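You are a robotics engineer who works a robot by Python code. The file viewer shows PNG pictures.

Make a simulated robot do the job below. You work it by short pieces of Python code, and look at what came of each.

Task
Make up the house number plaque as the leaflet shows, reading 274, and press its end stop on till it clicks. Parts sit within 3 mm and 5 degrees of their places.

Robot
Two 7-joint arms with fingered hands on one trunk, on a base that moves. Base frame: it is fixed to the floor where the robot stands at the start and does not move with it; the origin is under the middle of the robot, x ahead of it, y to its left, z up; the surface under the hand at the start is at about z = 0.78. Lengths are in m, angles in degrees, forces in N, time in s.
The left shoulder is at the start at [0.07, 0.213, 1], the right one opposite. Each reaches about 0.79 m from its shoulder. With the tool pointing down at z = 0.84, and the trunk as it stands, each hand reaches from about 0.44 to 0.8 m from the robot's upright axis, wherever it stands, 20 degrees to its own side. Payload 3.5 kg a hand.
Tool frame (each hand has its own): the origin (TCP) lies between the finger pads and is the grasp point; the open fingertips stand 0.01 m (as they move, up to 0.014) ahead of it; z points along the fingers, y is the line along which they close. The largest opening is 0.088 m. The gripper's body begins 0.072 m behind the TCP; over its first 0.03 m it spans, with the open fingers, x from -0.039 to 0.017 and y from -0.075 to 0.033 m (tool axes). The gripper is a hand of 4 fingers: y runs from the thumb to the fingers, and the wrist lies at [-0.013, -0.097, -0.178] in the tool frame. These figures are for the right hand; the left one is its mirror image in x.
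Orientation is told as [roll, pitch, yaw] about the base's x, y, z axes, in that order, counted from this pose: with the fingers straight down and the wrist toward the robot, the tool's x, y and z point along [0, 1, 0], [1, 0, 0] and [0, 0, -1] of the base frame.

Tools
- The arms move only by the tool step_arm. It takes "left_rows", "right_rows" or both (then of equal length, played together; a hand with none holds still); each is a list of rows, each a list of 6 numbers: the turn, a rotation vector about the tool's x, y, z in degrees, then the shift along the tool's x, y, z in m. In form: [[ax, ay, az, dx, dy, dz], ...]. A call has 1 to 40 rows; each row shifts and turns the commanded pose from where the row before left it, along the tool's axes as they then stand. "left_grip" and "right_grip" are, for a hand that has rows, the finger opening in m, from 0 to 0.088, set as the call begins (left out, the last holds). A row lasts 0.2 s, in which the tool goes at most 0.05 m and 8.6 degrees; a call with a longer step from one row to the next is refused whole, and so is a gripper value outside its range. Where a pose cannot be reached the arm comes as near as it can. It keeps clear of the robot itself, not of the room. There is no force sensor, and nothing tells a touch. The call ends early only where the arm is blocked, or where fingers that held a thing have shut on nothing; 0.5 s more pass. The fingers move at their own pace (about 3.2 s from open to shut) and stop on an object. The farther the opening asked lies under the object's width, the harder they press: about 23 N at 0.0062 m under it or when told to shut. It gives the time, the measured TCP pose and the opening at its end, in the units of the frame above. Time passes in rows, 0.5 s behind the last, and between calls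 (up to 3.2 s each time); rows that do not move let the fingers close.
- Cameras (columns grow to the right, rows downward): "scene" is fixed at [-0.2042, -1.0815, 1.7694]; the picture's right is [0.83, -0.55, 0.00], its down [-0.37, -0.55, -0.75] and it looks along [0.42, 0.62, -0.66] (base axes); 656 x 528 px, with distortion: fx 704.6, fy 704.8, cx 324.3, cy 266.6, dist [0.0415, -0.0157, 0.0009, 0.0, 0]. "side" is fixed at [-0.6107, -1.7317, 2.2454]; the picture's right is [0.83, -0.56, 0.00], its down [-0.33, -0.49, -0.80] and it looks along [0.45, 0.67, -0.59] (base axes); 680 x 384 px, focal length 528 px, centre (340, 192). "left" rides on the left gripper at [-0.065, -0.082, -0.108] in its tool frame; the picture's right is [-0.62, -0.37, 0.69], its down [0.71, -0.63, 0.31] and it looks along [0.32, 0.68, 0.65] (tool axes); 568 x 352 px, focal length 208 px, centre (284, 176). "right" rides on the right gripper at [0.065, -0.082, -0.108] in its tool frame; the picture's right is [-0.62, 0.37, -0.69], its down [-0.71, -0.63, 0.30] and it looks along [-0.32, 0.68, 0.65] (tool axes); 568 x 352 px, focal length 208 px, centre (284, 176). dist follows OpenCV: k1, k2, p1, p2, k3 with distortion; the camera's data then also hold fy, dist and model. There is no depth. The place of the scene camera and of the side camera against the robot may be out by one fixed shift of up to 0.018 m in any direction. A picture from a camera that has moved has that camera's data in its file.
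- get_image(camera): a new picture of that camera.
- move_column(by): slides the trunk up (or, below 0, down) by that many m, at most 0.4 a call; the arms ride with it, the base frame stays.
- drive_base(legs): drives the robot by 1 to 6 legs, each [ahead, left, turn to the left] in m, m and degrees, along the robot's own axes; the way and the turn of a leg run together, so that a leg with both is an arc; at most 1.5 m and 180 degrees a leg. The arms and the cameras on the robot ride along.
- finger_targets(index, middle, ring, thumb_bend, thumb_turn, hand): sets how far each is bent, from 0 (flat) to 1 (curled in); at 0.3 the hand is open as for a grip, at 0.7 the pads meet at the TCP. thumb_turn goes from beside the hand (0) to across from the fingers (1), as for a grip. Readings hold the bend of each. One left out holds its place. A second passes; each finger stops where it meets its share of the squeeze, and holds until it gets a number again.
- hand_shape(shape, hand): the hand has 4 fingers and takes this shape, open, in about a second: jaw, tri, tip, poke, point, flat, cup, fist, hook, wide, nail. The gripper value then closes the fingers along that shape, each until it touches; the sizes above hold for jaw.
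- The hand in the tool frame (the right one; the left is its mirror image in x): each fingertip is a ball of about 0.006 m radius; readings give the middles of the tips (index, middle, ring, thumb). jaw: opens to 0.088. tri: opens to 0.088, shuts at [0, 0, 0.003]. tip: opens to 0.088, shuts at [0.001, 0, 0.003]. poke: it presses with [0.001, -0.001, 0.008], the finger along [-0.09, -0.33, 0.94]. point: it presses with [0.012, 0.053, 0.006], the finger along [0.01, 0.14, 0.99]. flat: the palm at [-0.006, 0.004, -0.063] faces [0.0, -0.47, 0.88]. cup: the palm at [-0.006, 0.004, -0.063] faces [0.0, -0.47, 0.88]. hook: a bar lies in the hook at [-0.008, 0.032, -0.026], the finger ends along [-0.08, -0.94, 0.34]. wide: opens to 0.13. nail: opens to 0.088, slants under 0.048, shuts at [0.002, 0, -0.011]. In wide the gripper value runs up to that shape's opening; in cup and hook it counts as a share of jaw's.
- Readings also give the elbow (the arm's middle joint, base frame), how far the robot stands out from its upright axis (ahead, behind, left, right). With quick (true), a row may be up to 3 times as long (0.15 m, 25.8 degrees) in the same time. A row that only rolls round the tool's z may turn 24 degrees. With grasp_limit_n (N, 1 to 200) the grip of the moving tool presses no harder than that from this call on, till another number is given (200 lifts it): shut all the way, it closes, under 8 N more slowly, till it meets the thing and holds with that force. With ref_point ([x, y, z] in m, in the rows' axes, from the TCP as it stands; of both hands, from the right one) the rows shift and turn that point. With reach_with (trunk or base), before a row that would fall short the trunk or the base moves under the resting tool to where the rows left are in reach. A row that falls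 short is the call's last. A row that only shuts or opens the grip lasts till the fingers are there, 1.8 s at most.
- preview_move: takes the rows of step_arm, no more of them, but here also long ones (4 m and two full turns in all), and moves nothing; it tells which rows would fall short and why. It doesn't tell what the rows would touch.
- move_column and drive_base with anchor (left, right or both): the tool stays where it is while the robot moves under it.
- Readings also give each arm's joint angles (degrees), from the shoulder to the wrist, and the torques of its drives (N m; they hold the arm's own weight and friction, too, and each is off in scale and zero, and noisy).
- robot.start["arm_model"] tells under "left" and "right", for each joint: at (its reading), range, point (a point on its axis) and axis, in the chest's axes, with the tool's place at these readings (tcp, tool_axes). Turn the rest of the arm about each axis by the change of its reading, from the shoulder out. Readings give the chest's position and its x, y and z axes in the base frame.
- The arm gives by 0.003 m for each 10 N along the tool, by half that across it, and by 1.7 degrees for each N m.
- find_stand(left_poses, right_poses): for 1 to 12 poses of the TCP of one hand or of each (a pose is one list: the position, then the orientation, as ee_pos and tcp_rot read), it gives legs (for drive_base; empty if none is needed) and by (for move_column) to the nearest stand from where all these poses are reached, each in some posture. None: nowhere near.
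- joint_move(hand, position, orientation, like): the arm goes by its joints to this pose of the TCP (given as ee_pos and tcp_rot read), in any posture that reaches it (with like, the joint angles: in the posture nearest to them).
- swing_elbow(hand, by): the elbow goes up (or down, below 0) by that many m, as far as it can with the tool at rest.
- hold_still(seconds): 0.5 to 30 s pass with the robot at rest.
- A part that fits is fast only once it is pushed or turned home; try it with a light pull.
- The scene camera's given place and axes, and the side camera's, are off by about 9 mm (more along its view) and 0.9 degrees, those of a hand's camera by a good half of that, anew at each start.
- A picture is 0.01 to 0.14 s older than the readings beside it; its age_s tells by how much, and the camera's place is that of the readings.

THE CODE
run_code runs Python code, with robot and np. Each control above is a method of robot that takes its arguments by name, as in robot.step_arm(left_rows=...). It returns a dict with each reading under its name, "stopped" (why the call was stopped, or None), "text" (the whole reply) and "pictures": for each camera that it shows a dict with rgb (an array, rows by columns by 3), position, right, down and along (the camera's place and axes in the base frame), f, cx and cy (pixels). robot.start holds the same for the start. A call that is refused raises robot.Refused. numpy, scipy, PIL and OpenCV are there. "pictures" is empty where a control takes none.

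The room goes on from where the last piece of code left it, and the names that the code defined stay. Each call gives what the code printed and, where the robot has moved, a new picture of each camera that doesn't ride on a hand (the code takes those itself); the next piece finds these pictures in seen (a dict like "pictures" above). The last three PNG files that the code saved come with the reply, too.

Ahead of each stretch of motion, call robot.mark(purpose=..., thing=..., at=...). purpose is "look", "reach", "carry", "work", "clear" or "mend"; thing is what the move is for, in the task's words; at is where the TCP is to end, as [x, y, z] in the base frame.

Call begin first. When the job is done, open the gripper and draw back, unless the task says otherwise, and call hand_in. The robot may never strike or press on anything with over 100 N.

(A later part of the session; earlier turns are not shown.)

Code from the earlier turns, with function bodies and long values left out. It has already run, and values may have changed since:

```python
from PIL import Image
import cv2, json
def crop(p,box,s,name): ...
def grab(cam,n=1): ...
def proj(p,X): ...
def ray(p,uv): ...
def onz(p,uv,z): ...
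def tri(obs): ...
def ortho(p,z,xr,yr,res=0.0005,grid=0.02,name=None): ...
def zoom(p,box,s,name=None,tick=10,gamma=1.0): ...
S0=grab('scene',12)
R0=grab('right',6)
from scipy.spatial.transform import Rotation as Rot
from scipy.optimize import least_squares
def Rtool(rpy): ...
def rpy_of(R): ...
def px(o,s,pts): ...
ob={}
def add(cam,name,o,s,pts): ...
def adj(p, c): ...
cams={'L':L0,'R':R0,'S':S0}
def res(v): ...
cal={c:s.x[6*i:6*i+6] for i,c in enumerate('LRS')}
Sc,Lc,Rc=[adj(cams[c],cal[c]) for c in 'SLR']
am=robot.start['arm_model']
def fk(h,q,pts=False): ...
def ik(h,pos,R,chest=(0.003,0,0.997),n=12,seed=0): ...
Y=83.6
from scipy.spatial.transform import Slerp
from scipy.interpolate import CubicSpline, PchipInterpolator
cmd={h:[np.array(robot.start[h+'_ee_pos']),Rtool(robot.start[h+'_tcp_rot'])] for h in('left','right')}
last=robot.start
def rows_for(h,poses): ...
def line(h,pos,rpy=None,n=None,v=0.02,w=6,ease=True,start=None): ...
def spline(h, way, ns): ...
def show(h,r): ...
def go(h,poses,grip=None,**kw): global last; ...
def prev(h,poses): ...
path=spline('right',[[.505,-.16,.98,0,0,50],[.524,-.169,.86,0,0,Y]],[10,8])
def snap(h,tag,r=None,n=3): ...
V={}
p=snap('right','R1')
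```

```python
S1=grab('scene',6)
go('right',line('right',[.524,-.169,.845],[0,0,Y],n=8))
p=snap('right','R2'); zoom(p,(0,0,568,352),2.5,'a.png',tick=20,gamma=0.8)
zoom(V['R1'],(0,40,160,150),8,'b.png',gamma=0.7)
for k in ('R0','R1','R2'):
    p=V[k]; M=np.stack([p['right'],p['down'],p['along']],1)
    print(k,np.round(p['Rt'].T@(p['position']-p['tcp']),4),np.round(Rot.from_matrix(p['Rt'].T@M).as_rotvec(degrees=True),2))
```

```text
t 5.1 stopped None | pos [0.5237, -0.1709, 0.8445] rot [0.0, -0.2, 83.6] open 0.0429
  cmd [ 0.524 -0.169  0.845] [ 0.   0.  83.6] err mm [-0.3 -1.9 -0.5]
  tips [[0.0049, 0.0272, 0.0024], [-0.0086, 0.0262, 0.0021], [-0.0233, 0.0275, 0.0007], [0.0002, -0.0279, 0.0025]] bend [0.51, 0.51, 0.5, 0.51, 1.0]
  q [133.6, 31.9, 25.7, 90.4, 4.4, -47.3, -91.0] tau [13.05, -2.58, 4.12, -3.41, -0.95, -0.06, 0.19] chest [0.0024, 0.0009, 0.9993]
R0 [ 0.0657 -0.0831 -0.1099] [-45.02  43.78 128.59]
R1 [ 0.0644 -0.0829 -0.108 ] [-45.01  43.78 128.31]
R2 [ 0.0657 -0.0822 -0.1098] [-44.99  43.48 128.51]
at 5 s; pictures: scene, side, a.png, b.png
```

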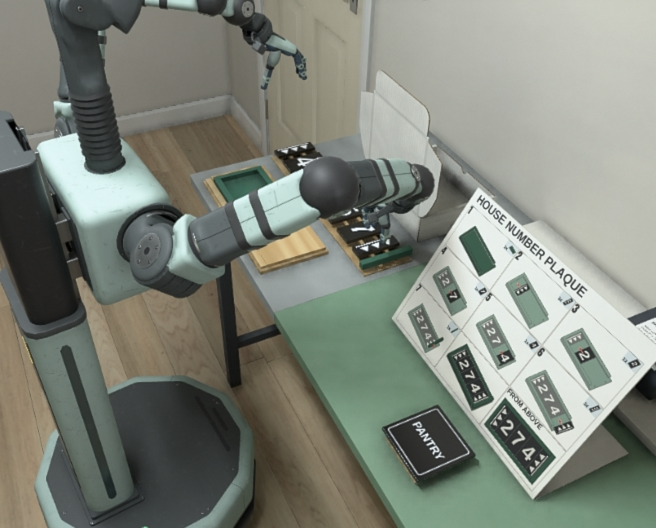

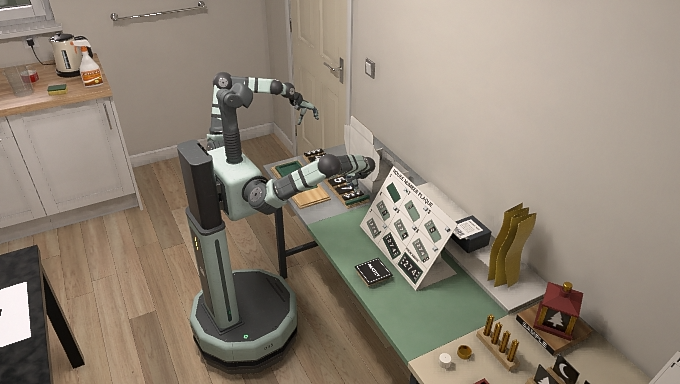

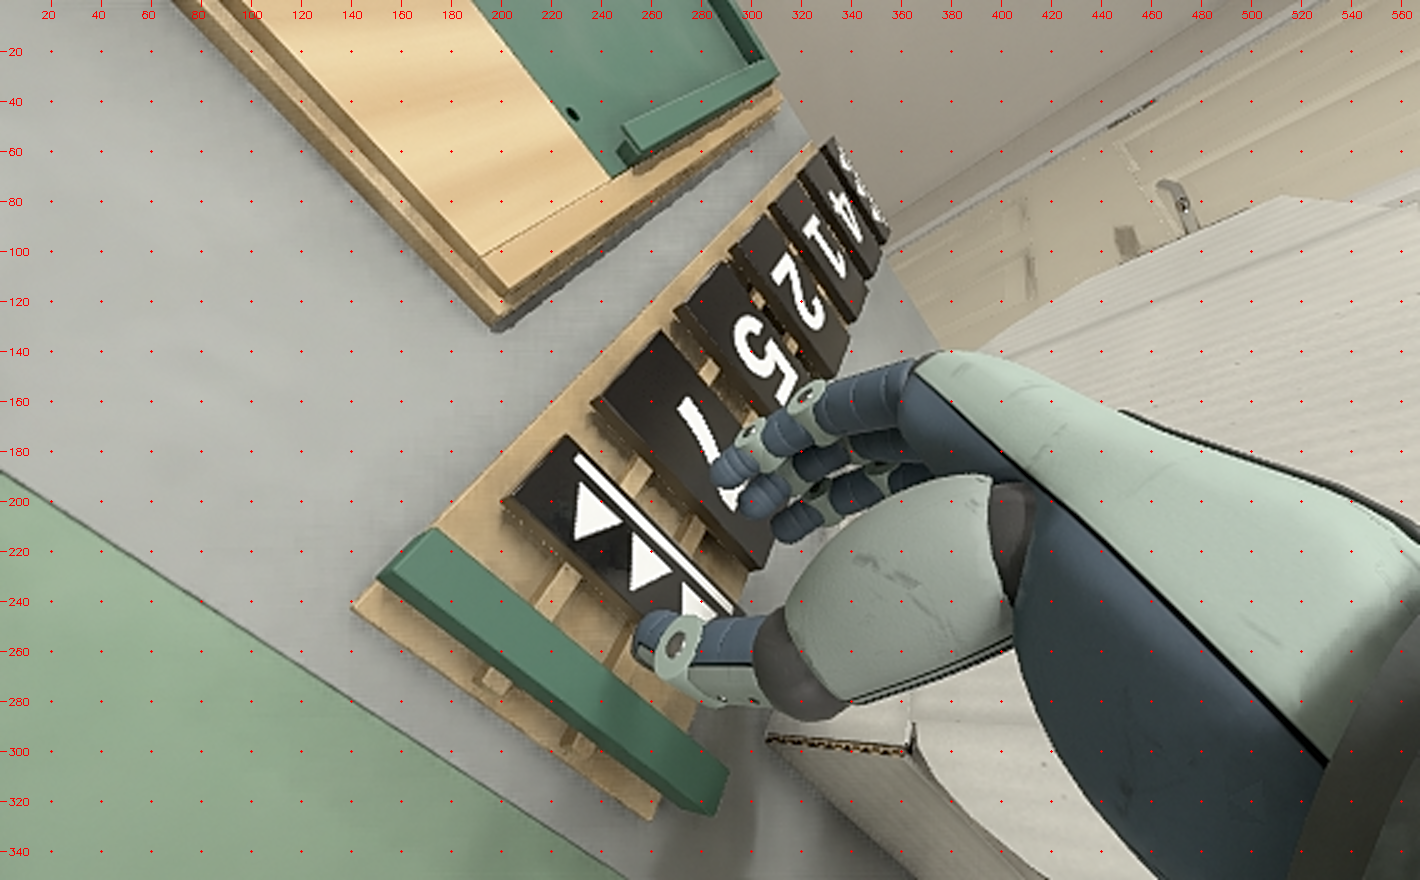

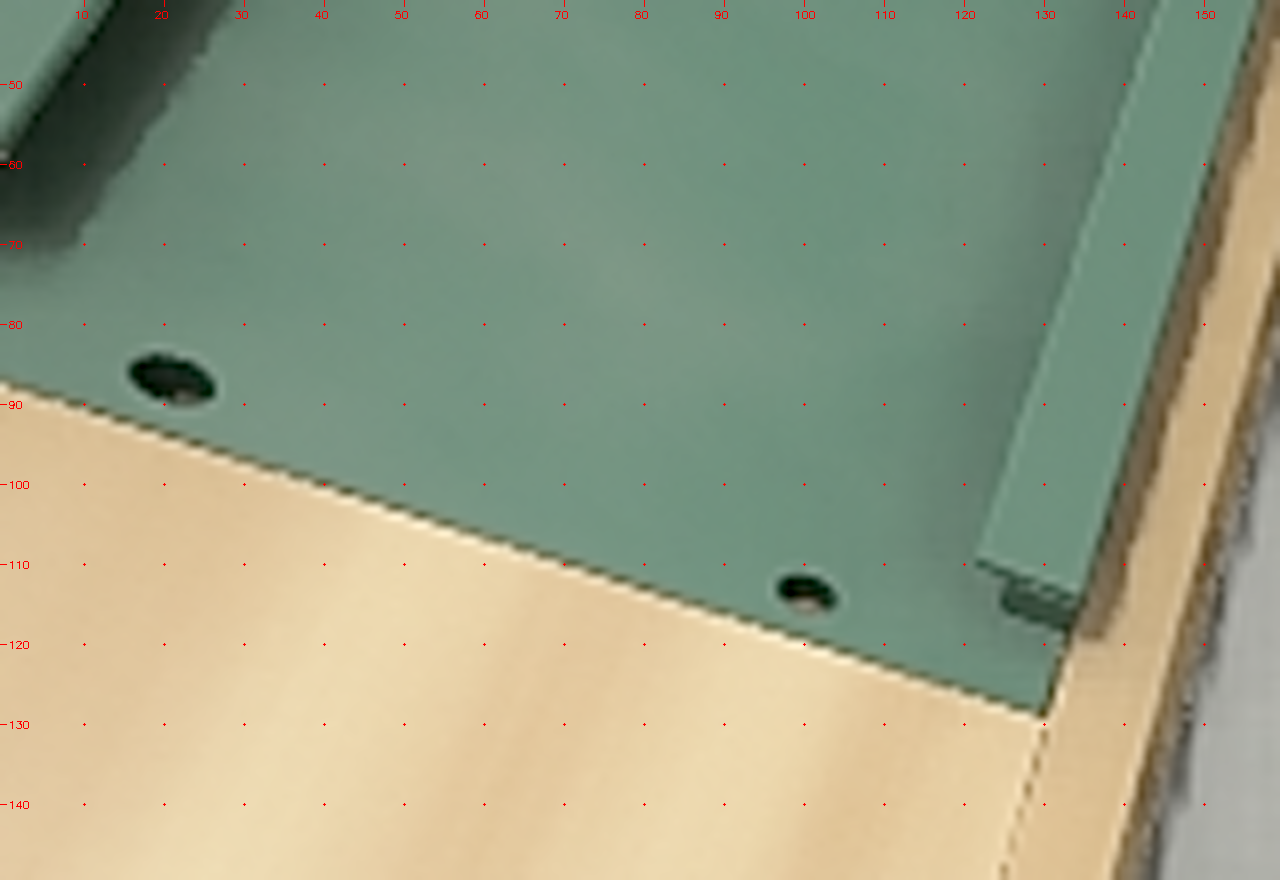

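```python
from scipy.ndimage import map_coordinates, gaussian_filter
V['S0']=S0; S0['hand']='scene'; S0['tag']='S0'
PR={} # name:[value,prior,sigma]
def par(n,v,s): PR[n]=[v,v,s]
for h,c in (('left','L'),('right','R'),('scene','S')):
    for i in range(6): PR[f'{h}{i}']=[cal[c][i],0,(.003 if i<3 else .006)*(3 if c=='S' else 1)]
def addview(t,sp=.0005,sr=.0015):
    for i in range(6): par(f'{t}_{i}',0,sp if i<3 else sr)
par('rx',.5519,.01);par('ry',.039,.01);par('ra',-6.45,1);par('zt',.802,.01);par('TL',.1,.001);par('TW',.05,.001);par('BW',.03,.001);par('TH',.008,.002)
U0={'A':.212,'4':.148,'1':.074,'2':0,'5':-.074,'7':-.148,'B':-.212,'E':-.257}
for k in U0: par(k+'u',U0[k],.002 if k!='2' else 1e-5);par(k+'v',0,.001 if k!='2' else 1e-5);par(k+'a',0,.3)
par('ze',.809,.005);par('EL',.122,.003);par('EW',.013,.002);par('EH',.014,.002)
# tray: origin = middle of the floor's open end
par('fx',.3728,.01);par('fy',-.0125,.01);par('fa',-6.45,1);par('zf',.796,.005);par('FH',.014,.003);par('FO',.061,.002);par('FI',.047,.002);par('FW',.051,.002);par('FM',.013,.002);par('FL',.233,.005);par('FE',.010,.003);par('LT',.003,.002)
par('AL',.095,.01);par('AO',.073,.005)
def val(): return {k:v[0] for k,v in PR.items()}
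def uv_(a): a=np.radians(a); return np.array([-np.sin(a),np.cos(a),0]),np.array([np.cos(a),np.sin(a),0])
Z=np.array([0,0,1.])
def camof(t,g):
    p=V[t]; h=p['hand']; q=adj(p,np.array([g[f'{h}{i}'] for i in range(6)]))
    if f'{t}_0' in g: q=adj(q,np.array([g[f'{t}_{i}'] for i in range(6)]))
    return q
def dims(k,g): return (g['EL'],g['EW'],g['EH']) if k=='E' else (g['TL'],g['BW'] if k in 'AB' else g['TW'],g['TH'])
def rackpose(k,g):
    u,v=uv_(g['ra']); c=np.array([g['rx'],g['ry'],g['ze'] if k=='E' else g['zt']])+u*g[k+'u']+v*g[k+'v']
    u,v=uv_(g['ra']+g[k+'a']); return c,np.stack([v,u,Z],1)
def boxedges(k,c,R,d):
    L_,W_,H_=d; E={}; cs=[c+R@np.array([a*L_/2,b*W_/2,0]) for a,b in((1,1),(1,-1),(-1,-1),(-1,1))]; ns=[R[:,0],-R[:,1],-R[:,0],R[:,1]]
    for i in range(4):
        a,b=cs[i],cs[(i+1)%4]; E[(k,'t',i)]=(a,b,ns[i]); E[(k,'b',i)]=(a-R[:,2]*H_,b-R[:,2]*H_,ns[i])
    return E
def trayP(g):
    u,v=uv_(g['fa']); o=np.array([g['fx'],g['fy'],g['zf']]); return lambda a,b,c=0:o+u*a+v*b+Z*c
def trayedges(g):
    T=trayP(g); E={}; H_,O,I,W_,M,L_=g['FH'],g['FO'],g['FI'],g['FW'],g['FM'],g['FL']; Li=L_-g['FE']
    def e(n,a,b): E[('F',n)]=(T(*a),T(*b),None)
    e('front',(0,-O),(0,O))
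    for s,n in((1,'f'),(-1,'n')):
        e('lipin'+n,(M,s*I,H_),(Li,s*I,H_)); e('lipinb'+n,(M,s*I,H_-g['LT']),(Li,s*I,H_-g['LT'])); e('lipout'+n,(M,s*O,H_),(L_,s*O,H_)); e('lipend'+n,(M,s*I,H_),(M,s*O,H_)); e('side'+n,(0,s*O),(M,s*O))
        e('wallfoot'+n,(M,s*W_,0),(M,s*O,0)); e('wallv'+n,(M,s*W_,0),(M,s*W_,H_-g['LT']-.002));e('wallin'+n,(M,s*W_,0),(Li,s*W_,0)); e('outfoot'+n,(M,s*O,0),(L_,s*O,0))
        e('apside'+n,(-g['AL'],s*g['AO']),(L_,s*g['AO']))
    e('endin',(Li,-I,H_),(Li,I,H_)); e('endout',(L_,-O,H_),(L_,O,H_)); e('endfoot',(Li,-I+.005,0),(Li,I-.005,0)); e('apend',(-g['AL'],-g['AO']),(-g['AL'],g['AO']))
    return E
def alledges(g):
    E=trayedges(g)
    for k in U0: E.update(boxedges(k,*rackpose(k,g),dims(k,g)))
    return E
def handmask(p):
    m=np.zeros(p['rgb'].shape[:2],np.uint8)
    if p['hand']=='scene':
        cv2.fillPoly(m,[np.array([[0,0],[250,0],[240,165],[225,200],[210,240],[0,300]])],1); return m
    g=val(); c=camof(p['tag'],g); flip=p['hand']=='left'
    F=lambda a:np.array([[568-x if flip else x,y] for x,y in a],np.int32)
    cv2.fillPoly(m,[F([[355,135],[385,132],[568,190],[568,352],[440,352],[400,280],[325,297],[292,275],[305,235],[335,195]])],1)
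    tp=proj(c,tooltrue(p['tag'],g)[0]+p['tips']@p['Rt'].T)
    for t,b in zip(tp,F([[345,158],[360,180],[365,195],[310,265]])): cv2.line(m,tuple(t.astype(int).tolist()),tuple(b.tolist()),1,34)
    cv2.line(m,tuple((tp[3]+[-8 if flip else 8,10]).astype(int).tolist()),tuple(F([[310,270]])[0].tolist()),1,46)
    return m
MOUNT={}
def setmount():
    for h in('left','right'):
        ps=[p for p in V.values() if p['hand']==h]
        MOUNT[h]=(np.mean([p['Rt'].T@(p['position']-p['tcp']) for p in ps]+[[.065 if h=='right' else -.065,-.082,-.108]]*5,0),Rot.from_matrix([p['Rt'].T@np.stack([p['right'],p['down'],p['along']],1) for p in ps]).mean().as_matrix())
setmount()
def tooltrue(t,g):
    p=V[t]; q=adj(p,np.array([g.get(f'{t}_{i}',0) for i in range(6)])); M=np.stack([q['right'],q['down'],q['along']],1); tm,Rm=MOUNT[p['hand']]
    R=M@Rm.T; return q['position']-R@tm,R
def findedge(p,c,a,b,rng,mask,thr=10,step=3,trim=2.5):
    if 'sm' not in p: p['sm']=gaussian_filter(np.asarray(p['rgb'],float),(.5,.5,0))
    ts=np.linspace(0,1,400); X=a+(b-a)*ts[:,None]; X=X[(X-c['position'])@c['along']>.02]
    if len(X)<2: return np.zeros((0,2))
    A,B=proj(c,X[[0,-1]]); n=np.linalg.norm(B-A)
    if n<2*trim+.5: return np.zeros((0,2))
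    d=(B-A)/n; nr=np.array([-d[1],d[0]]); Q=A+np.arange(trim,n-trim,step if n>30 else 1.5)[:,None]*d; h,w=mask.shape
    Q=Q[(Q[:,0]>3)&(Q[:,0]<w-4)&(Q[:,1]>3)&(Q[:,1]<h-4)]; Q=Q[mask[Q[:,1].astype(int),Q[:,0].astype(int)]==0]
    if not len(Q): return np.zeros((0,2))
    s=np.arange(-rng-.5,rng+.51,.1); prof=0
    for o in(-1,0,1):
        W=Q[:,None]+s[None,:,None]*nr+o*d
        prof=prof+cv2.remap(p['sm'].astype(np.float32),W[...,0].astype(np.float32),W[...,1].astype(np.float32),cv2.INTER_CUBIC)/3
    gr=gaussian_filter(np.linalg.norm(prof[:,10:]-prof[:,:-10],axis=2),(0,2)); ss=s[5:-5]; i=gr.argmax(1); ok=(gr.max(1)>thr)&(i>0)&(i<len(ss)-1)
    return (Q+ss[i][:,None]*nr)[ok]
USE={}; OBS={}
def sil(E,k,c):
    out=[]
    for i in range(4):
        a,b,n=E[(k,'t',i)]; out.append((k,'b' if (c['position']-a)@n>0 else 't',i))
    return out
def extract(t,rng):
    g=val(); E=alledges(g); c=camof(t,g); p=V[t]; m=handmask(p); tiles,fe=USE[t]; ks=[('F',n) for n in fe.split()]
    if 'extramask' in p: m=m|p['extramask']
    for k in tiles: ks+=sil(E,k,c)
    OBS[t]={k:q for k in ks for q in [findedge(p,c,*E[k][:2],rng,m)] if len(q)}
def normed(p,q):
    if 'dist' in p:
        K=np.array([[p['f'],0,p['cx']],[0,p['fy'],p['cy']],[0,0,1]]); xy=cv2.undistortPoints(q[:,None].astype(float),K,np.array(p['dist']))[:,0]
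    else: xy=(q-[p['cx'],p['cy']])/p['f']
    return np.c_[xy,np.ones(len(q))]
def cross(a,b): return np.array([a[1]*b[2]-a[2]*b[1],a[2]*b[0]-a[0]*b[2],a[0]*b[1]-a[1]*b[0]])
def edgeres(c,a,b,q):
    n=cross(a-c['position'],b-c['position']); n=np.array([n@c['right'],n@c['down'],n@c['along']]); return normed(c,q)@n/np.hypot(n[0],n[1])*c['f']
PTS=[]; TIPS=[]
def solve(ts,free=None,verbose=True):
    names=free or [k for k in PR if '_' not in k or k.split('_')[0] in ts]; g=val(); sg=np.array([PR[k][2] for k in names]); pr=np.array([PR[k][1] for k in names])
    def f(x):
        g.update(zip(names,pr+x*sg)); E=alledges(g); r=[]; C={t:camof(t,g) for t in ts}
        for t in ts:
            for k,q in OBS.get(t,{}).items():
                e=edgeres(C[t],*E[k][:2],q)/.35; e=np.sign(e)*np.sqrt(2*np.log1p(e*e/2)); r.append(e*min(1,np.sqrt(6/len(q)))*(.5 if t[0]=='S' else 1))
        for t,fn,q,s in PTS:
            if t in ts: r.append((proj(C[t],fn(g,E))-q)/s)
        for t,i,q in TIPS:
            if t in ts: p0,R=tooltrue(t,g); r.append((proj(C[t],p0+R@V[t]['tips'][i])-q)/1.2)
        return np.concatenate(r+[x])
    s=least_squares(f,(np.array([PR[k][0] for k in names])-pr)/sg,max_nfev=15,diff_step=None)
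    sd=np.sqrt(np.diag(np.linalg.inv(s.jac.T@s.jac)))*sg
    for k,x,d in zip(names,pr+s.x*sg,sd): PR[k][0]=x; SD[k]=d
    if verbose: print('cost',round(s.cost,1),len(s.fun))
SD={}
def overlay(t,box=(0,0,568,352),s=2.5,name=None,E=None,keys=None,gamma=.7,obs=None):
    g=val(); E=E or alledges(g); c=camof(t,g); im=zoom(V[t],box,s,tick=0,gamma=gamma); f=lambda q:tuple(np.round(((np.array(q)-box[:2]+.5)*s)*16).astype(int).tolist())
    obs=OBS.get(t,{}) if obs is None else obs
    for k in keys or obs:
        a,b=E[k][:2]; X=a+(b-a)*np.linspace(0,1,50)[:,None]; X=X[(X-c['position'])@c['along']>.02]
        if len(X)>1: cv2.line(im,f(proj(c,X[0])),f(proj(c,X[-1])),(255,0,0),1,cv2.LINE_AA,4)
        for q in obs.get(k,[]): cv2.circle(im,f(q),16,(0,255,255),-1,cv2.LINE_AA,4)
    if V[t]['hand']!='scene':
        p0,R=tooltrue(t,g)
        for tp in V[t]['tips']:
            X=p0+R@tp; cv2.circle(im,f(proj(c,X)),int(16*s*.006*c['f']/((X-c['position'])@c['along'])),(255,255,0),1,cv2.LINE_AA,4)
    if name: Image.fromarray(im).save(name)
    return im
def report(ks): print(', '.join('%s=%.4f(%.4f)'%(k,PR[k][0],SD.get(k,0)) for k in ks))
for t in('R0','R1','R2','L0'): addview(t)
USE.update(R0=('1257BE','apend'),R1=('A41257BE','front lipinf lipoutf lipendf sidef apend'),R2=('57BE','front lipinf lipendf apend'),L0=('A4125','lipinf lipoutf endout'),S0=('A41257BE','front lipoutf endin endout apend'))
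for t,k,i,q in [('R2','B',3,(567,434)),('R2','7',3,(661,329)),('R2','E',3,(434,527)),('R2','E',0,(729,771)),('R2','A',3,(833,136)),('R1','7',3,(441,437)),('R1','7',0,(600,469)),('R1','B',3,(417,573)),('R1','B',0,(597,586)),('R1','A',3,(514,36))]:
    PTS.append((t,(lambda g,E,k=k,i=i:E[(k,'t',i)][0]),np.array(q)/2.5-.5,.7))
for (k,i),l in ob.items():
    for c,q in l: PTS.append((c+'0',(lambda g,E,k=k,i=i:E[(k,'t',i)][0]),np.array(q),.7))
PTS+=[('R1',lambda g,E:E[('F','front')][1],np.array([130,129.]),.7),('R2',lambda g,E:E[('F','front')][1],np.array([244.5,71.]),.7),('R2',lambda g,E:E[('F','apend')][1],np.array([203.5,116.]),.7),('R1',lambda g,E:E[('F','apend')][1],np.array([126,199.5]),.7),('L0',lambda g,E:E[('F','endout')][1],np.array([429,293.8]),.7),('S0',lambda g,E:E[('F','front')][0],np.array([251,239.4]),.7),('R1',lambda g,E:E[('F','lipinf')][0],np.array([121,109.3]),.7)]
TS=['R0','R1','R2','L0','S0']
solve(TS); PTS.clear()
for rng in(2,1.3):
    for t in TS: extract(t,rng)
    solve(TS)
report([k for k in PR])
overlay('R1',(0,0,340,330),4,'a.png');overlay('R2',(60,0,400,340),4,'b.png');
```

```text
cost 29.9 258
cost 235.4 2110
cost 170.2 2146
left0=-0.0055(0.0018), left1=0.0010(0.0016), left2=0.0031(0.0017), left3=-0.0051(0.0039), left4=-0.0024(0.0034), left5=-0.0029(0.0031), right0=-0.0018(0.0014), right1=-0.0029(0.0010), right2=0.0036(0.0014), right3=-0.0046(0.0027), right4=-0.0072(0.0021), right5=-0.0029(0.0025), scene0=-0.0018(0.0056), scene1=-0.0049(0.0039), scene2=0.0085(0.0052), scene3=-0.0050(0.0025), scene4=-0.0015(0.0036), scene5=-0.0297(0.0031), rx=0.5542(0.0010), ry=0.0433(0.0009), ra=-6.1725(0.2127), zt=0.8036(0.0019), TL=0.0998(0.0002), TW=0.0493(0.0002), BW=0.0272(0.0002), TH=0.0086(0.0002), Au=0.2090(0.0006), Av=0.0005(0.0004), Aa=0.1688(0.2354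), 4u=0.1475(0.0004), 4v=0.0001(0.0003), 4a=0.1018(0.2097), 1u=0.0736(0.0002), 1v=0.0000(0.0002), 1a=-0.0022(0.1770), 2u=-0.0000(0.0000), 2v=-0.0000(0.0000), 2a=0.0282(0.1652), 5u=-0.0733(0.0002), 5v=0.0006(0.0002), 5a=0.0230(0.1664), 7u=-0.1470(0.0003), 7v=0.0004(0.0003), 7a=-0.0271(0.1755), Bu=-0.2099(0.0005), Bv=0.0001(0.0004), Ba=-0.1705(0.1736), Eu=-0.2533(0.0006), Ev=-0.0001(0.0005), Ea=-0.0727(0.1278), ze=0.8100(0.0019), EL=0.1219(0.0005), EW=0.0145(0.0002), EH=0.0131(0.0009), fx=0.3749(0.0017), fy=-0.0143(0.0010), fa=-6.0956(0.2050), zf=0.7987(0.0019), FH=0.0126(0.0004), FO=0.0607(0.0014), FI=0.0474(0.0014), FW=0.0510(0.0020), FM=0.0158(0.0005), FL=0.2402(0.0007), FE=0.0113(0.0013), LT=0.0030(0.0020), AL=0.0886(0.0003), AO=0.0730(0.0050), R0_0=0.0006(0.0005), R0_1=-0.0000(0.0005), R0_2=-0.0002(0.0004), R0_3=0.0006(0.0012), R0_4=0.0006(0.0013), R0_5=0.0001(0.0012), R1_0=0.0000(0.0004), R1_1=-0.0002(0.0004), R1_2=-0.0000(0.0003), R1_3=0.0004(0.0011), R1_4=0.0000(0.0012), R1_5=-0.0011(0.0010), R2_0=-0.0007(0.0004), R2_1=0.0002(0.0004), R2_2=0.0003(0.0004), R2_3=-0.0013(0.0012), R2_4=-0.0011(0.0013), R2_5=0.0008(0.0012), L0_0=-0.0002(0.0005), L0_1=0.0000(0.0005), L0_2=0.0001(0.0005), L0_3=-0.0003(0.0015), L0_4=-0.0001(0.0015), L0_5=-0.0002(0.0015)
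at 5 s; pictures: a.png, b.png
```

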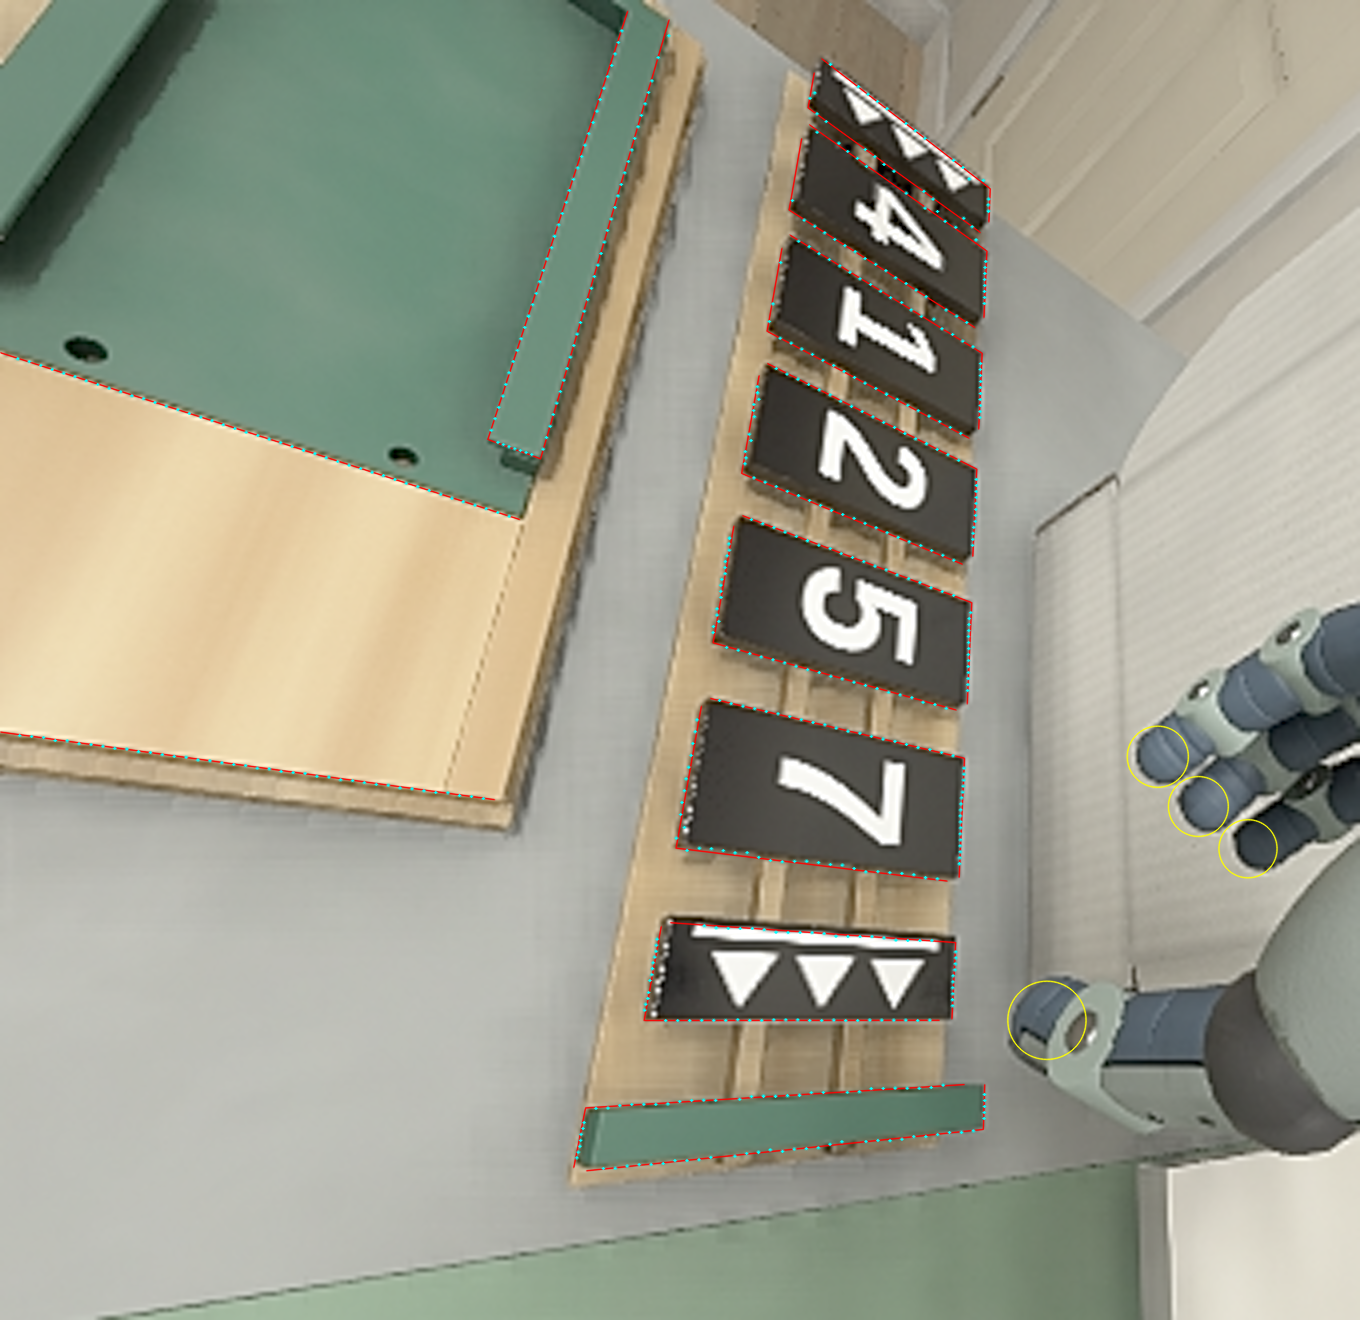

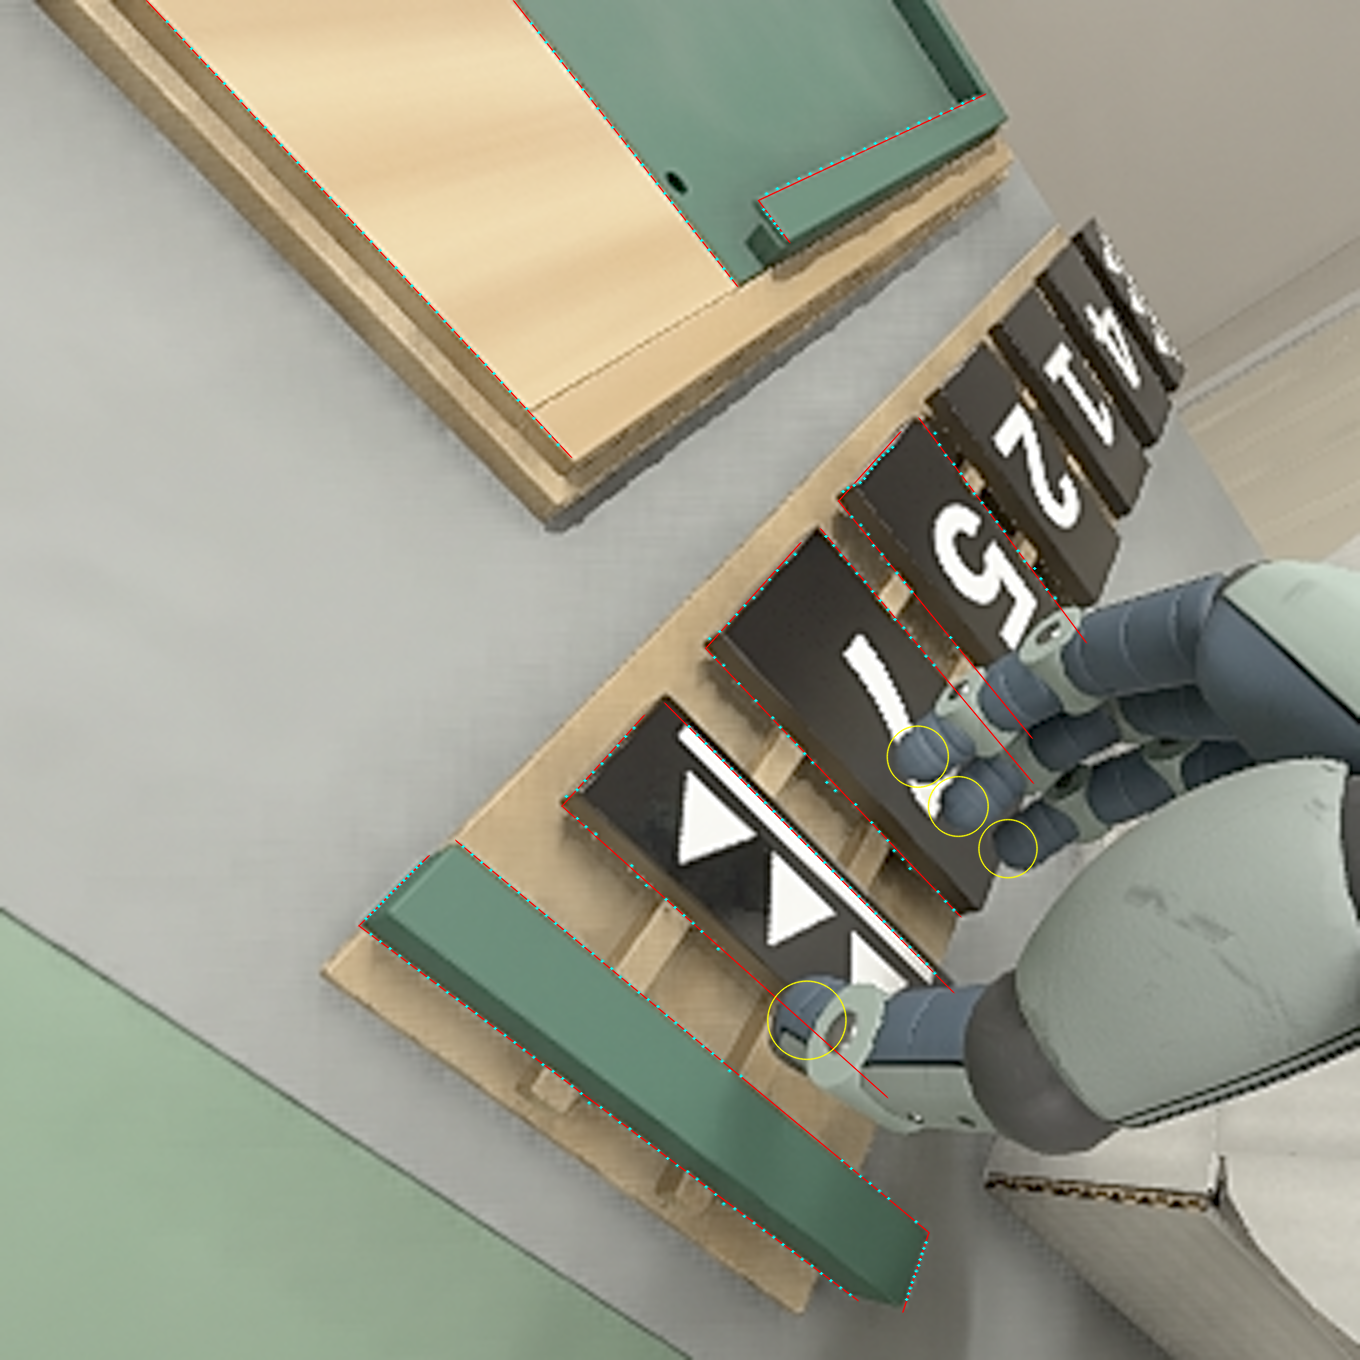

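```python
def findedge(p,c,a,b,rng,mask,thr=10,step=3,trim=2.5,inside=None):
    if 'sm' not in p: p['sm']=gaussian_filter(np.asarray(p['rgb'],float),(.5,.5,0))
    ts=np.linspace(0,1,400); X=a+(b-a)*ts[:,None]; X=X[(X-c['position'])@c['along']>.02]
    if len(X)<2: return np.zeros((0,2))
    A,B=proj(c,X[[0,-1]]); n=np.linalg.norm(B-A)
    if n<2*trim+.5: return np.zeros((0,2))
    d=(B-A)/n; nr=np.array([-d[1],d[0]]); Q=A+np.arange(trim,n-trim,step if n>30 else 1.5)[:,None]*d; h,w=mask.shape
    if inside is not None and (proj(c,inside)-A)@nr>0: nr=-nr
    Q=Q[(Q[:,0]>3)&(Q[:,0]<w-4)&(Q[:,1]>3)&(Q[:,1]<h-4)]; Q=Q[mask[Q[:,1].astype(int),Q[:,0].astype(int)]==0]
    if not len(Q): return np.zeros((0,2))
    s=np.arange(-rng-.5,rng+.51,.1); prof=0
    for o in(-1,0,1):
        W=Q[:,None]+s[None,:,None]*nr+o*d
        prof=prof+cv2.remap(p['sm'].astype(np.float32),W[...,0].astype(np.float32),W[...,1].astype(np.float32),cv2.INTER_CUBIC)/3
    df=prof[:,10:]-prof[:,:-10]; gr=np.linalg.norm(df,axis=2)
    if inside is not None: gr=df.sum(2)/1.73*(prof[:,10:].mean(2)<205)
    gr=gaussian_filter(gr,(0,2)); ss=s[5:-5]; i=gr.argmax(1); ok=(gr.max(1)>thr)&(i>0)&(i<len(ss)-1)
    return (Q+ss[i][:,None]*nr)[ok]
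def extract(t,rng):
    g=val(); E=alledges(g); c=camof(t,g); p=V[t]; m=handmask(p); tiles,fe=USE[t]; ks=[('F',n) for n in fe.split()]
    if 'extramask' in p: m=m|p['extramask']
    for k in tiles: ks+=[e for e in sil(E,k,c) if not(k in 'AB' and e[2]==3 and np.linalg.norm(E[e][0]-c['position'])>.33)]
    ins=lambda k: None if k[0] in 'EF' else rackpose(k[0],g)[0]-Z*.004
    OBS[t]={k:q for k in ks for q in [findedge(p,c,*E[k][:2],rng,m,inside=ins(k))] if len(q)}
PR['BW'][0]=.0295; PR['Bu'][0]=-.21; PR['Au'][0]=.211
par('HU',.007,.002);par('HV',.0305,.002)
def hole(s): return lambda g,E:trayP(g)(g['HU'],s*g['HV'])
PTS+=[('R1',hole(-1),np.array([21.0,87.0]),.4),('R1',hole(1),np.array([100.2,113.7]),.4),('R2',hole(1),np.array([228.6,45.2]),.4),('S0',hole(-1),np.array([262.4,233.6]),.5),('S0',hole(1),np.array([288,226.5]),.5)]
TIPS+=[('R1',0,np.array([1163,758])/4-.5),('R1',1,np.array([1205,805])/4-.5),('R1',2,np.array([1258,845])/4-.5),('R1',3,np.array([1050,1020])/4-.5)]
USE['R1']=('41257BE','front lipinf lipoutf lipendf sidef apend lipoutn wallfootf'); USE['R2']=('57BE','front lipinf lipendf apend wallfootf wallvf wallinf'.replace(' wallinf',''))
for rng in(2,1.3):
    for t in TS: extract(t,rng)
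    solve(TS)
report([k for k in PR if '_' not in k])
for t in TS[:4]:
    p0,R=tooltrue(t,val()); print(t,np.round(p0,4),np.round(rpy_of(R),2),V[t]['tcp'],V[t]['cmd'][0])
print(rackpose('B',val()))
overlay('R1',(0,0,340,330),4,'a.png');overlay('R2',(130,30,350,340),5,'b.png');
```

```text
cost 207.7 2128
cost 144.4 2094
left0=-0.0040(0.0014), left1=0.0005(0.0015), left2=0.0029(0.0014), left3=-0.0046(0.0038), left4=-0.0068(0.0034), left5=-0.0011(0.0031), right0=-0.0030(0.0005), right1=-0.0024(0.0006), right2=0.0041(0.0010), right3=-0.0039(0.0027), right4=-0.0063(0.0020), right5=-0.0037(0.0024), scene0=-0.0049(0.0055), scene1=-0.0016(0.0036), scene2=0.0108(0.0048), scene3=-0.0034(0.0023), scene4=0.0007(0.0035), scene5=-0.0303(0.0030), rx=0.5550(0.0010), ry=0.0432(0.0007), ra=-6.2426(0.2092), zt=0.8021(0.0009), TL=0.1006(0.0002), TW=0.0496(0.0002), BW=0.0296(0.0002), TH=0.0079(0.0002), Au=0.2106(0.0006), Av=0.0005(0.0004), Aa=0.1653(0.2603), 4u=0.1477(0.0004), 4v=0.0000(0.0003), 4a=0.1453(0.2110), 1u=0.0736(0.0002), 1v=-0.0001(0.0002), 1a=0.0177(0.1769), 2u=-0.0000(0.0000), 2v=0.0000(0.0000), 2a=0.0903(0.1664), 5u=-0.0733(0.0002), 5v=-0.0000(0.0002), 5a=0.0516(0.1639), 7u=-0.1470(0.0003), 7v=-0.0000(0.0003), 7a=0.0486(0.1703), Bu=-0.2087(0.0005), Bv=-0.0002(0.0004), Ba=-0.0611(0.1663), Eu=-0.2533(0.0006), Ev=-0.0006(0.0005), Ea=-0.0095(0.1301), ze=0.8087(0.0010), EL=0.1221(0.0006), EW=0.0145(0.0002), EH=0.0131(0.0009), fx=0.3757(0.0009), fy=-0.0146(0.0008), fa=-6.0678(0.2013), zf=0.7977(0.0010), FH=0.0121(0.0002), FO=0.0605(0.0003), FI=0.0471(0.0003), FW=0.0510(0.0020), FM=0.0162(0.0003), FL=0.2405(0.0007), FE=0.0113(0.0013), LT=0.0030(0.0020), AL=0.0887(0.0003), AO=0.0730(0.0050), HU=0.0079(0.0003), HV=0.0299(0.0002)
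R0 [ 0.541  -0.1488  1.122 ] [0.05 0.02 0.14] [ 0.5416 -0.1494  1.1201] [ 0.5416 -0.1494  1.1201]
R1 [ 0.5048 -0.1624  0.9808] [-0.18 -0.43 49.78] [ 0.5045 -0.1617  0.9808] [ 0.505 -0.16   0.98 ]
R2 [ 0.5232 -0.1713  0.8449] [1.000e-02 4.000e-02 8.347e+01] [ 0.5237 -0.1709  0.8445] [ 0.524 -0.169  0.845]
L0 [0.5231 0.2043 1.0196] [0.12 0.19 0.02] [0.5239 0.2038 1.0182] [0.5239 0.2038 1.0182]
(array([ 0.53214814, -0.16428944,  0.80210738]), array([[ 0.99395394,  0.10979782,  0.        ],
       [-0.10979782,  0.99395394,  0.        ],
       [ 0.        ,  0.        ,  1.        ]]))
at 5 s; pictures: a.png, b.png
```

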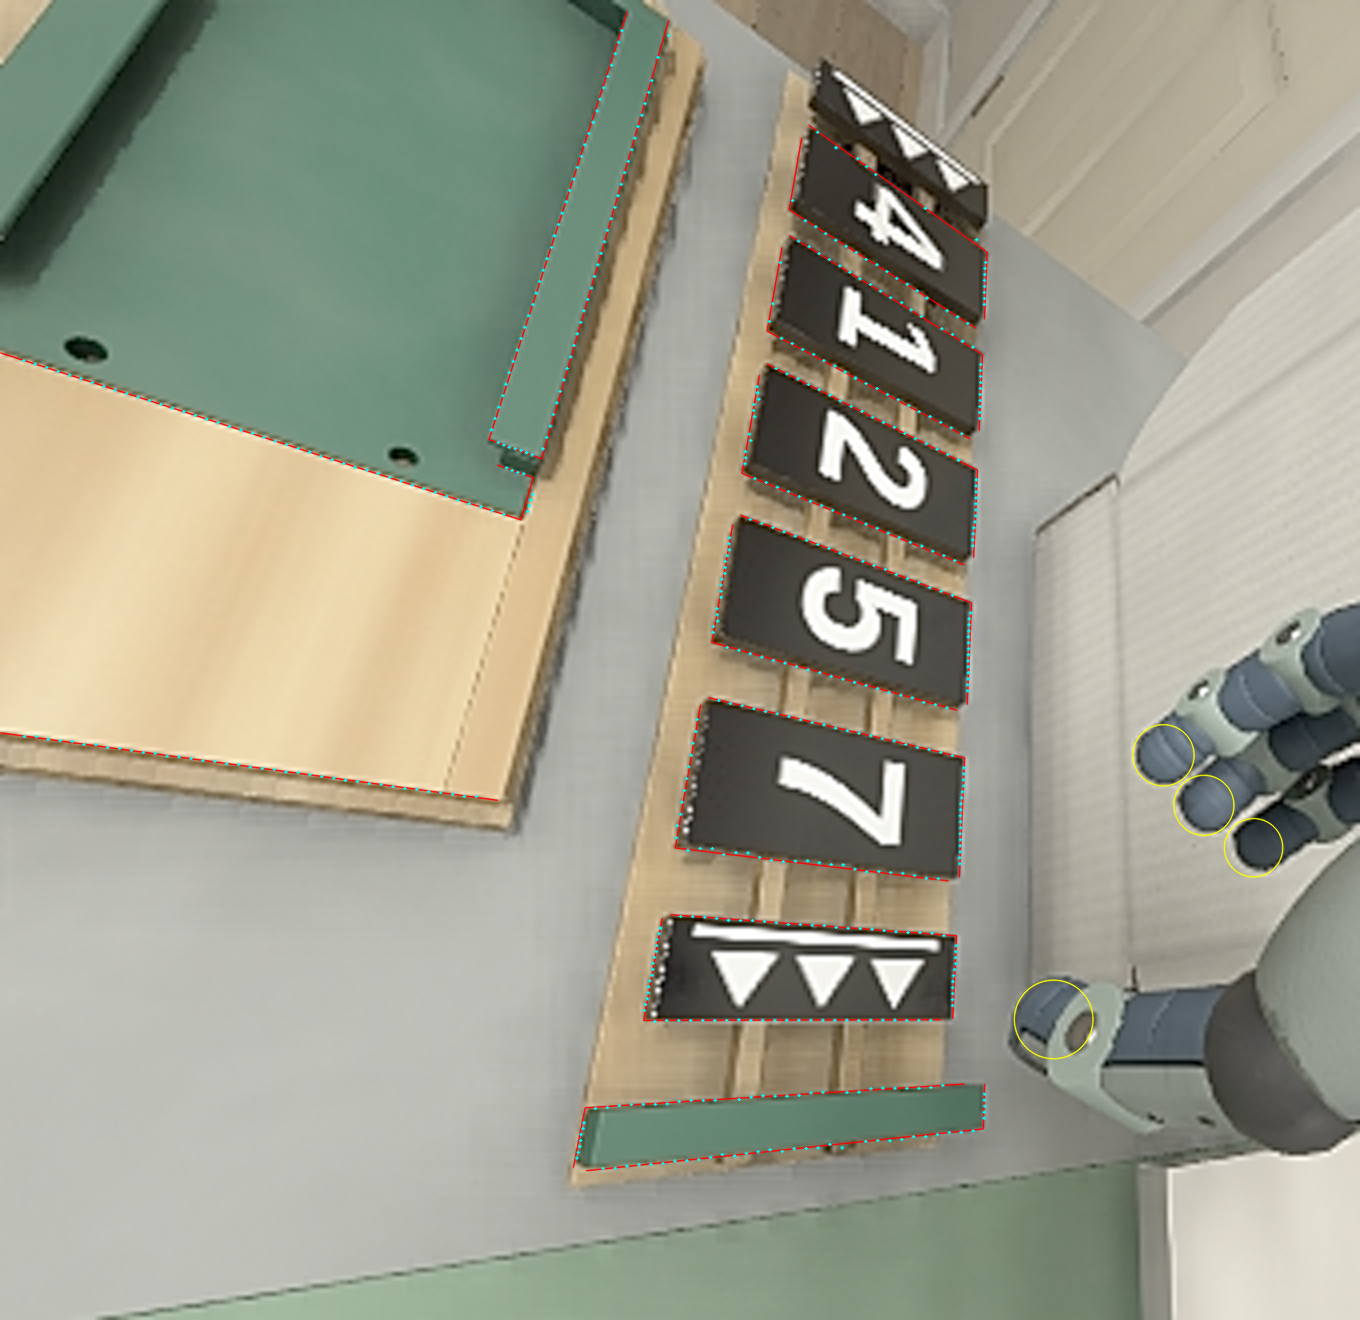

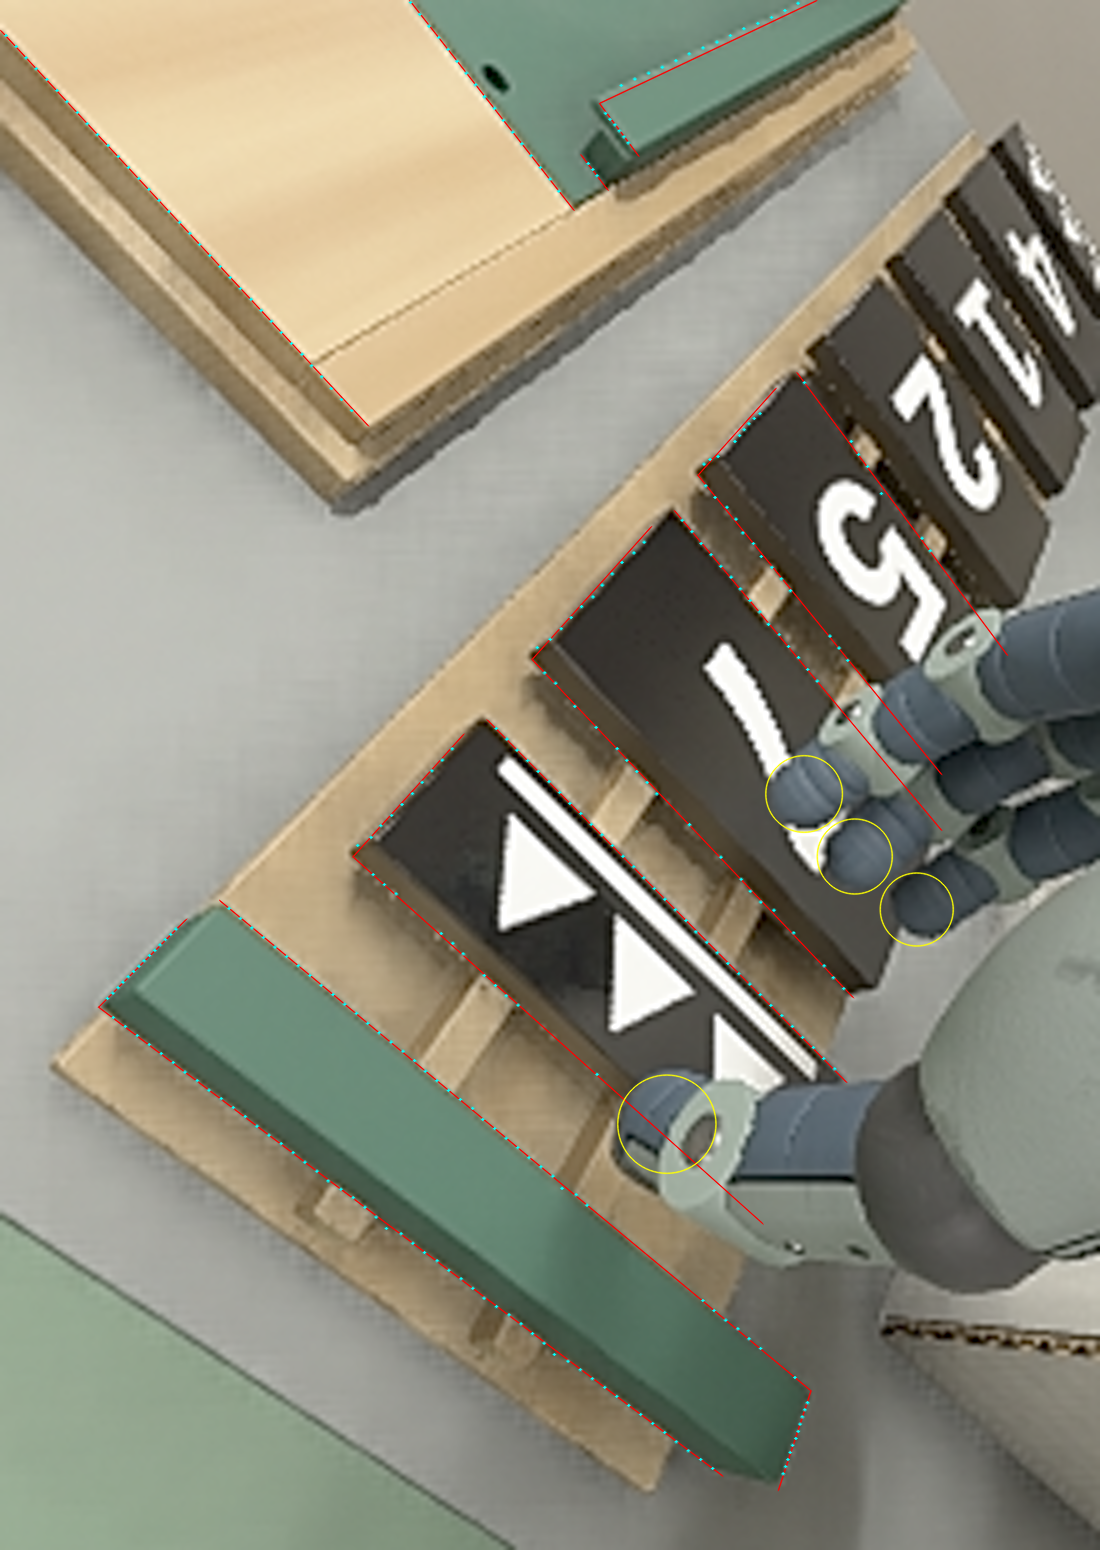

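```python
cmd['right']=[np.array([.5234,-.1712,.8448]),Rtool([-.03,-.12,83.5])]
g=val(); c,Rb=rackpose('B',g); Y=90-6.2
tgt=c-Rb[:,0]*.003+Rb[:,1]*.0004; tgt[2]=.8031
robot.mark(purpose='reach',thing='first border tile',at=tgt.tolist())
go('right',spline('right',[[tgt[0],tgt[1],.82,0,0,Y],[*tgt,0,0,Y]],[3,3]))
def locate(t,tiles,fe='',rngs=(3,1.3),verbose=True):
    addview(t,.0007,.002); USE[t]=(tiles,fe)
    for rng in rngs: extract(t,rng); solve([t],[f'{t}_{i}' for i in range(6)],verbose=False)
    p0,R=tooltrue(t,val()); print(t,'tool',np.round(p0,4),np.round(rpy_of(R),2),'minus cmd',np.round((p0-V[t]['cmd'][0])*1000,1)); return p0,R
snap('right','R3'); p0,R=locate('R3','57BE','front apend')
print('tips in tile frame',np.round((p0+V['R3']['tips']@R.T-c)@Rb*1000,1))
overlay('R3',(130,30,400,340),4,'a.png');
```

```text
t 6.6 stopped None | pos [0.5296, -0.1633, 0.8055] rot [0.0, -0.2, 84.0] open 0.0424
  cmd [ 0.5292 -0.1636  0.8031] [ 0.   0.  83.8] err mm [0.4 0.3 2.4]
  tips [[0.0049, 0.0272, 0.0024], [-0.0094, 0.0264, 0.0028], [-0.0233, 0.0275, 0.0007], [0.0002, -0.0279, 0.0025]] bend [0.51, 0.52, 0.5, 0.51, 1.0]
  q [126.7, 31.2, 27.5, 88.6, 4.1, -43.8, -93.6] tau [12.18, -2.15, 3.87, -3.41, -0.9, -0.02, 0.07] chest [0.0029, -0.0012, 1.0004]
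R3 tool [ 0.5289 -0.1639  0.8037] [ 0.19 -0.12 84.14] minus cmd [-0.3 -0.4  0.6]
tips in tile frame [[ -8.4  27.2  -0.7]
 [  5.9  26.5  -1.2]
 [ 19.8  27.7   0.9]
 [ -3.2 -27.9  -1. ]]
at 7 s; pictures: scene, side, a.png
```

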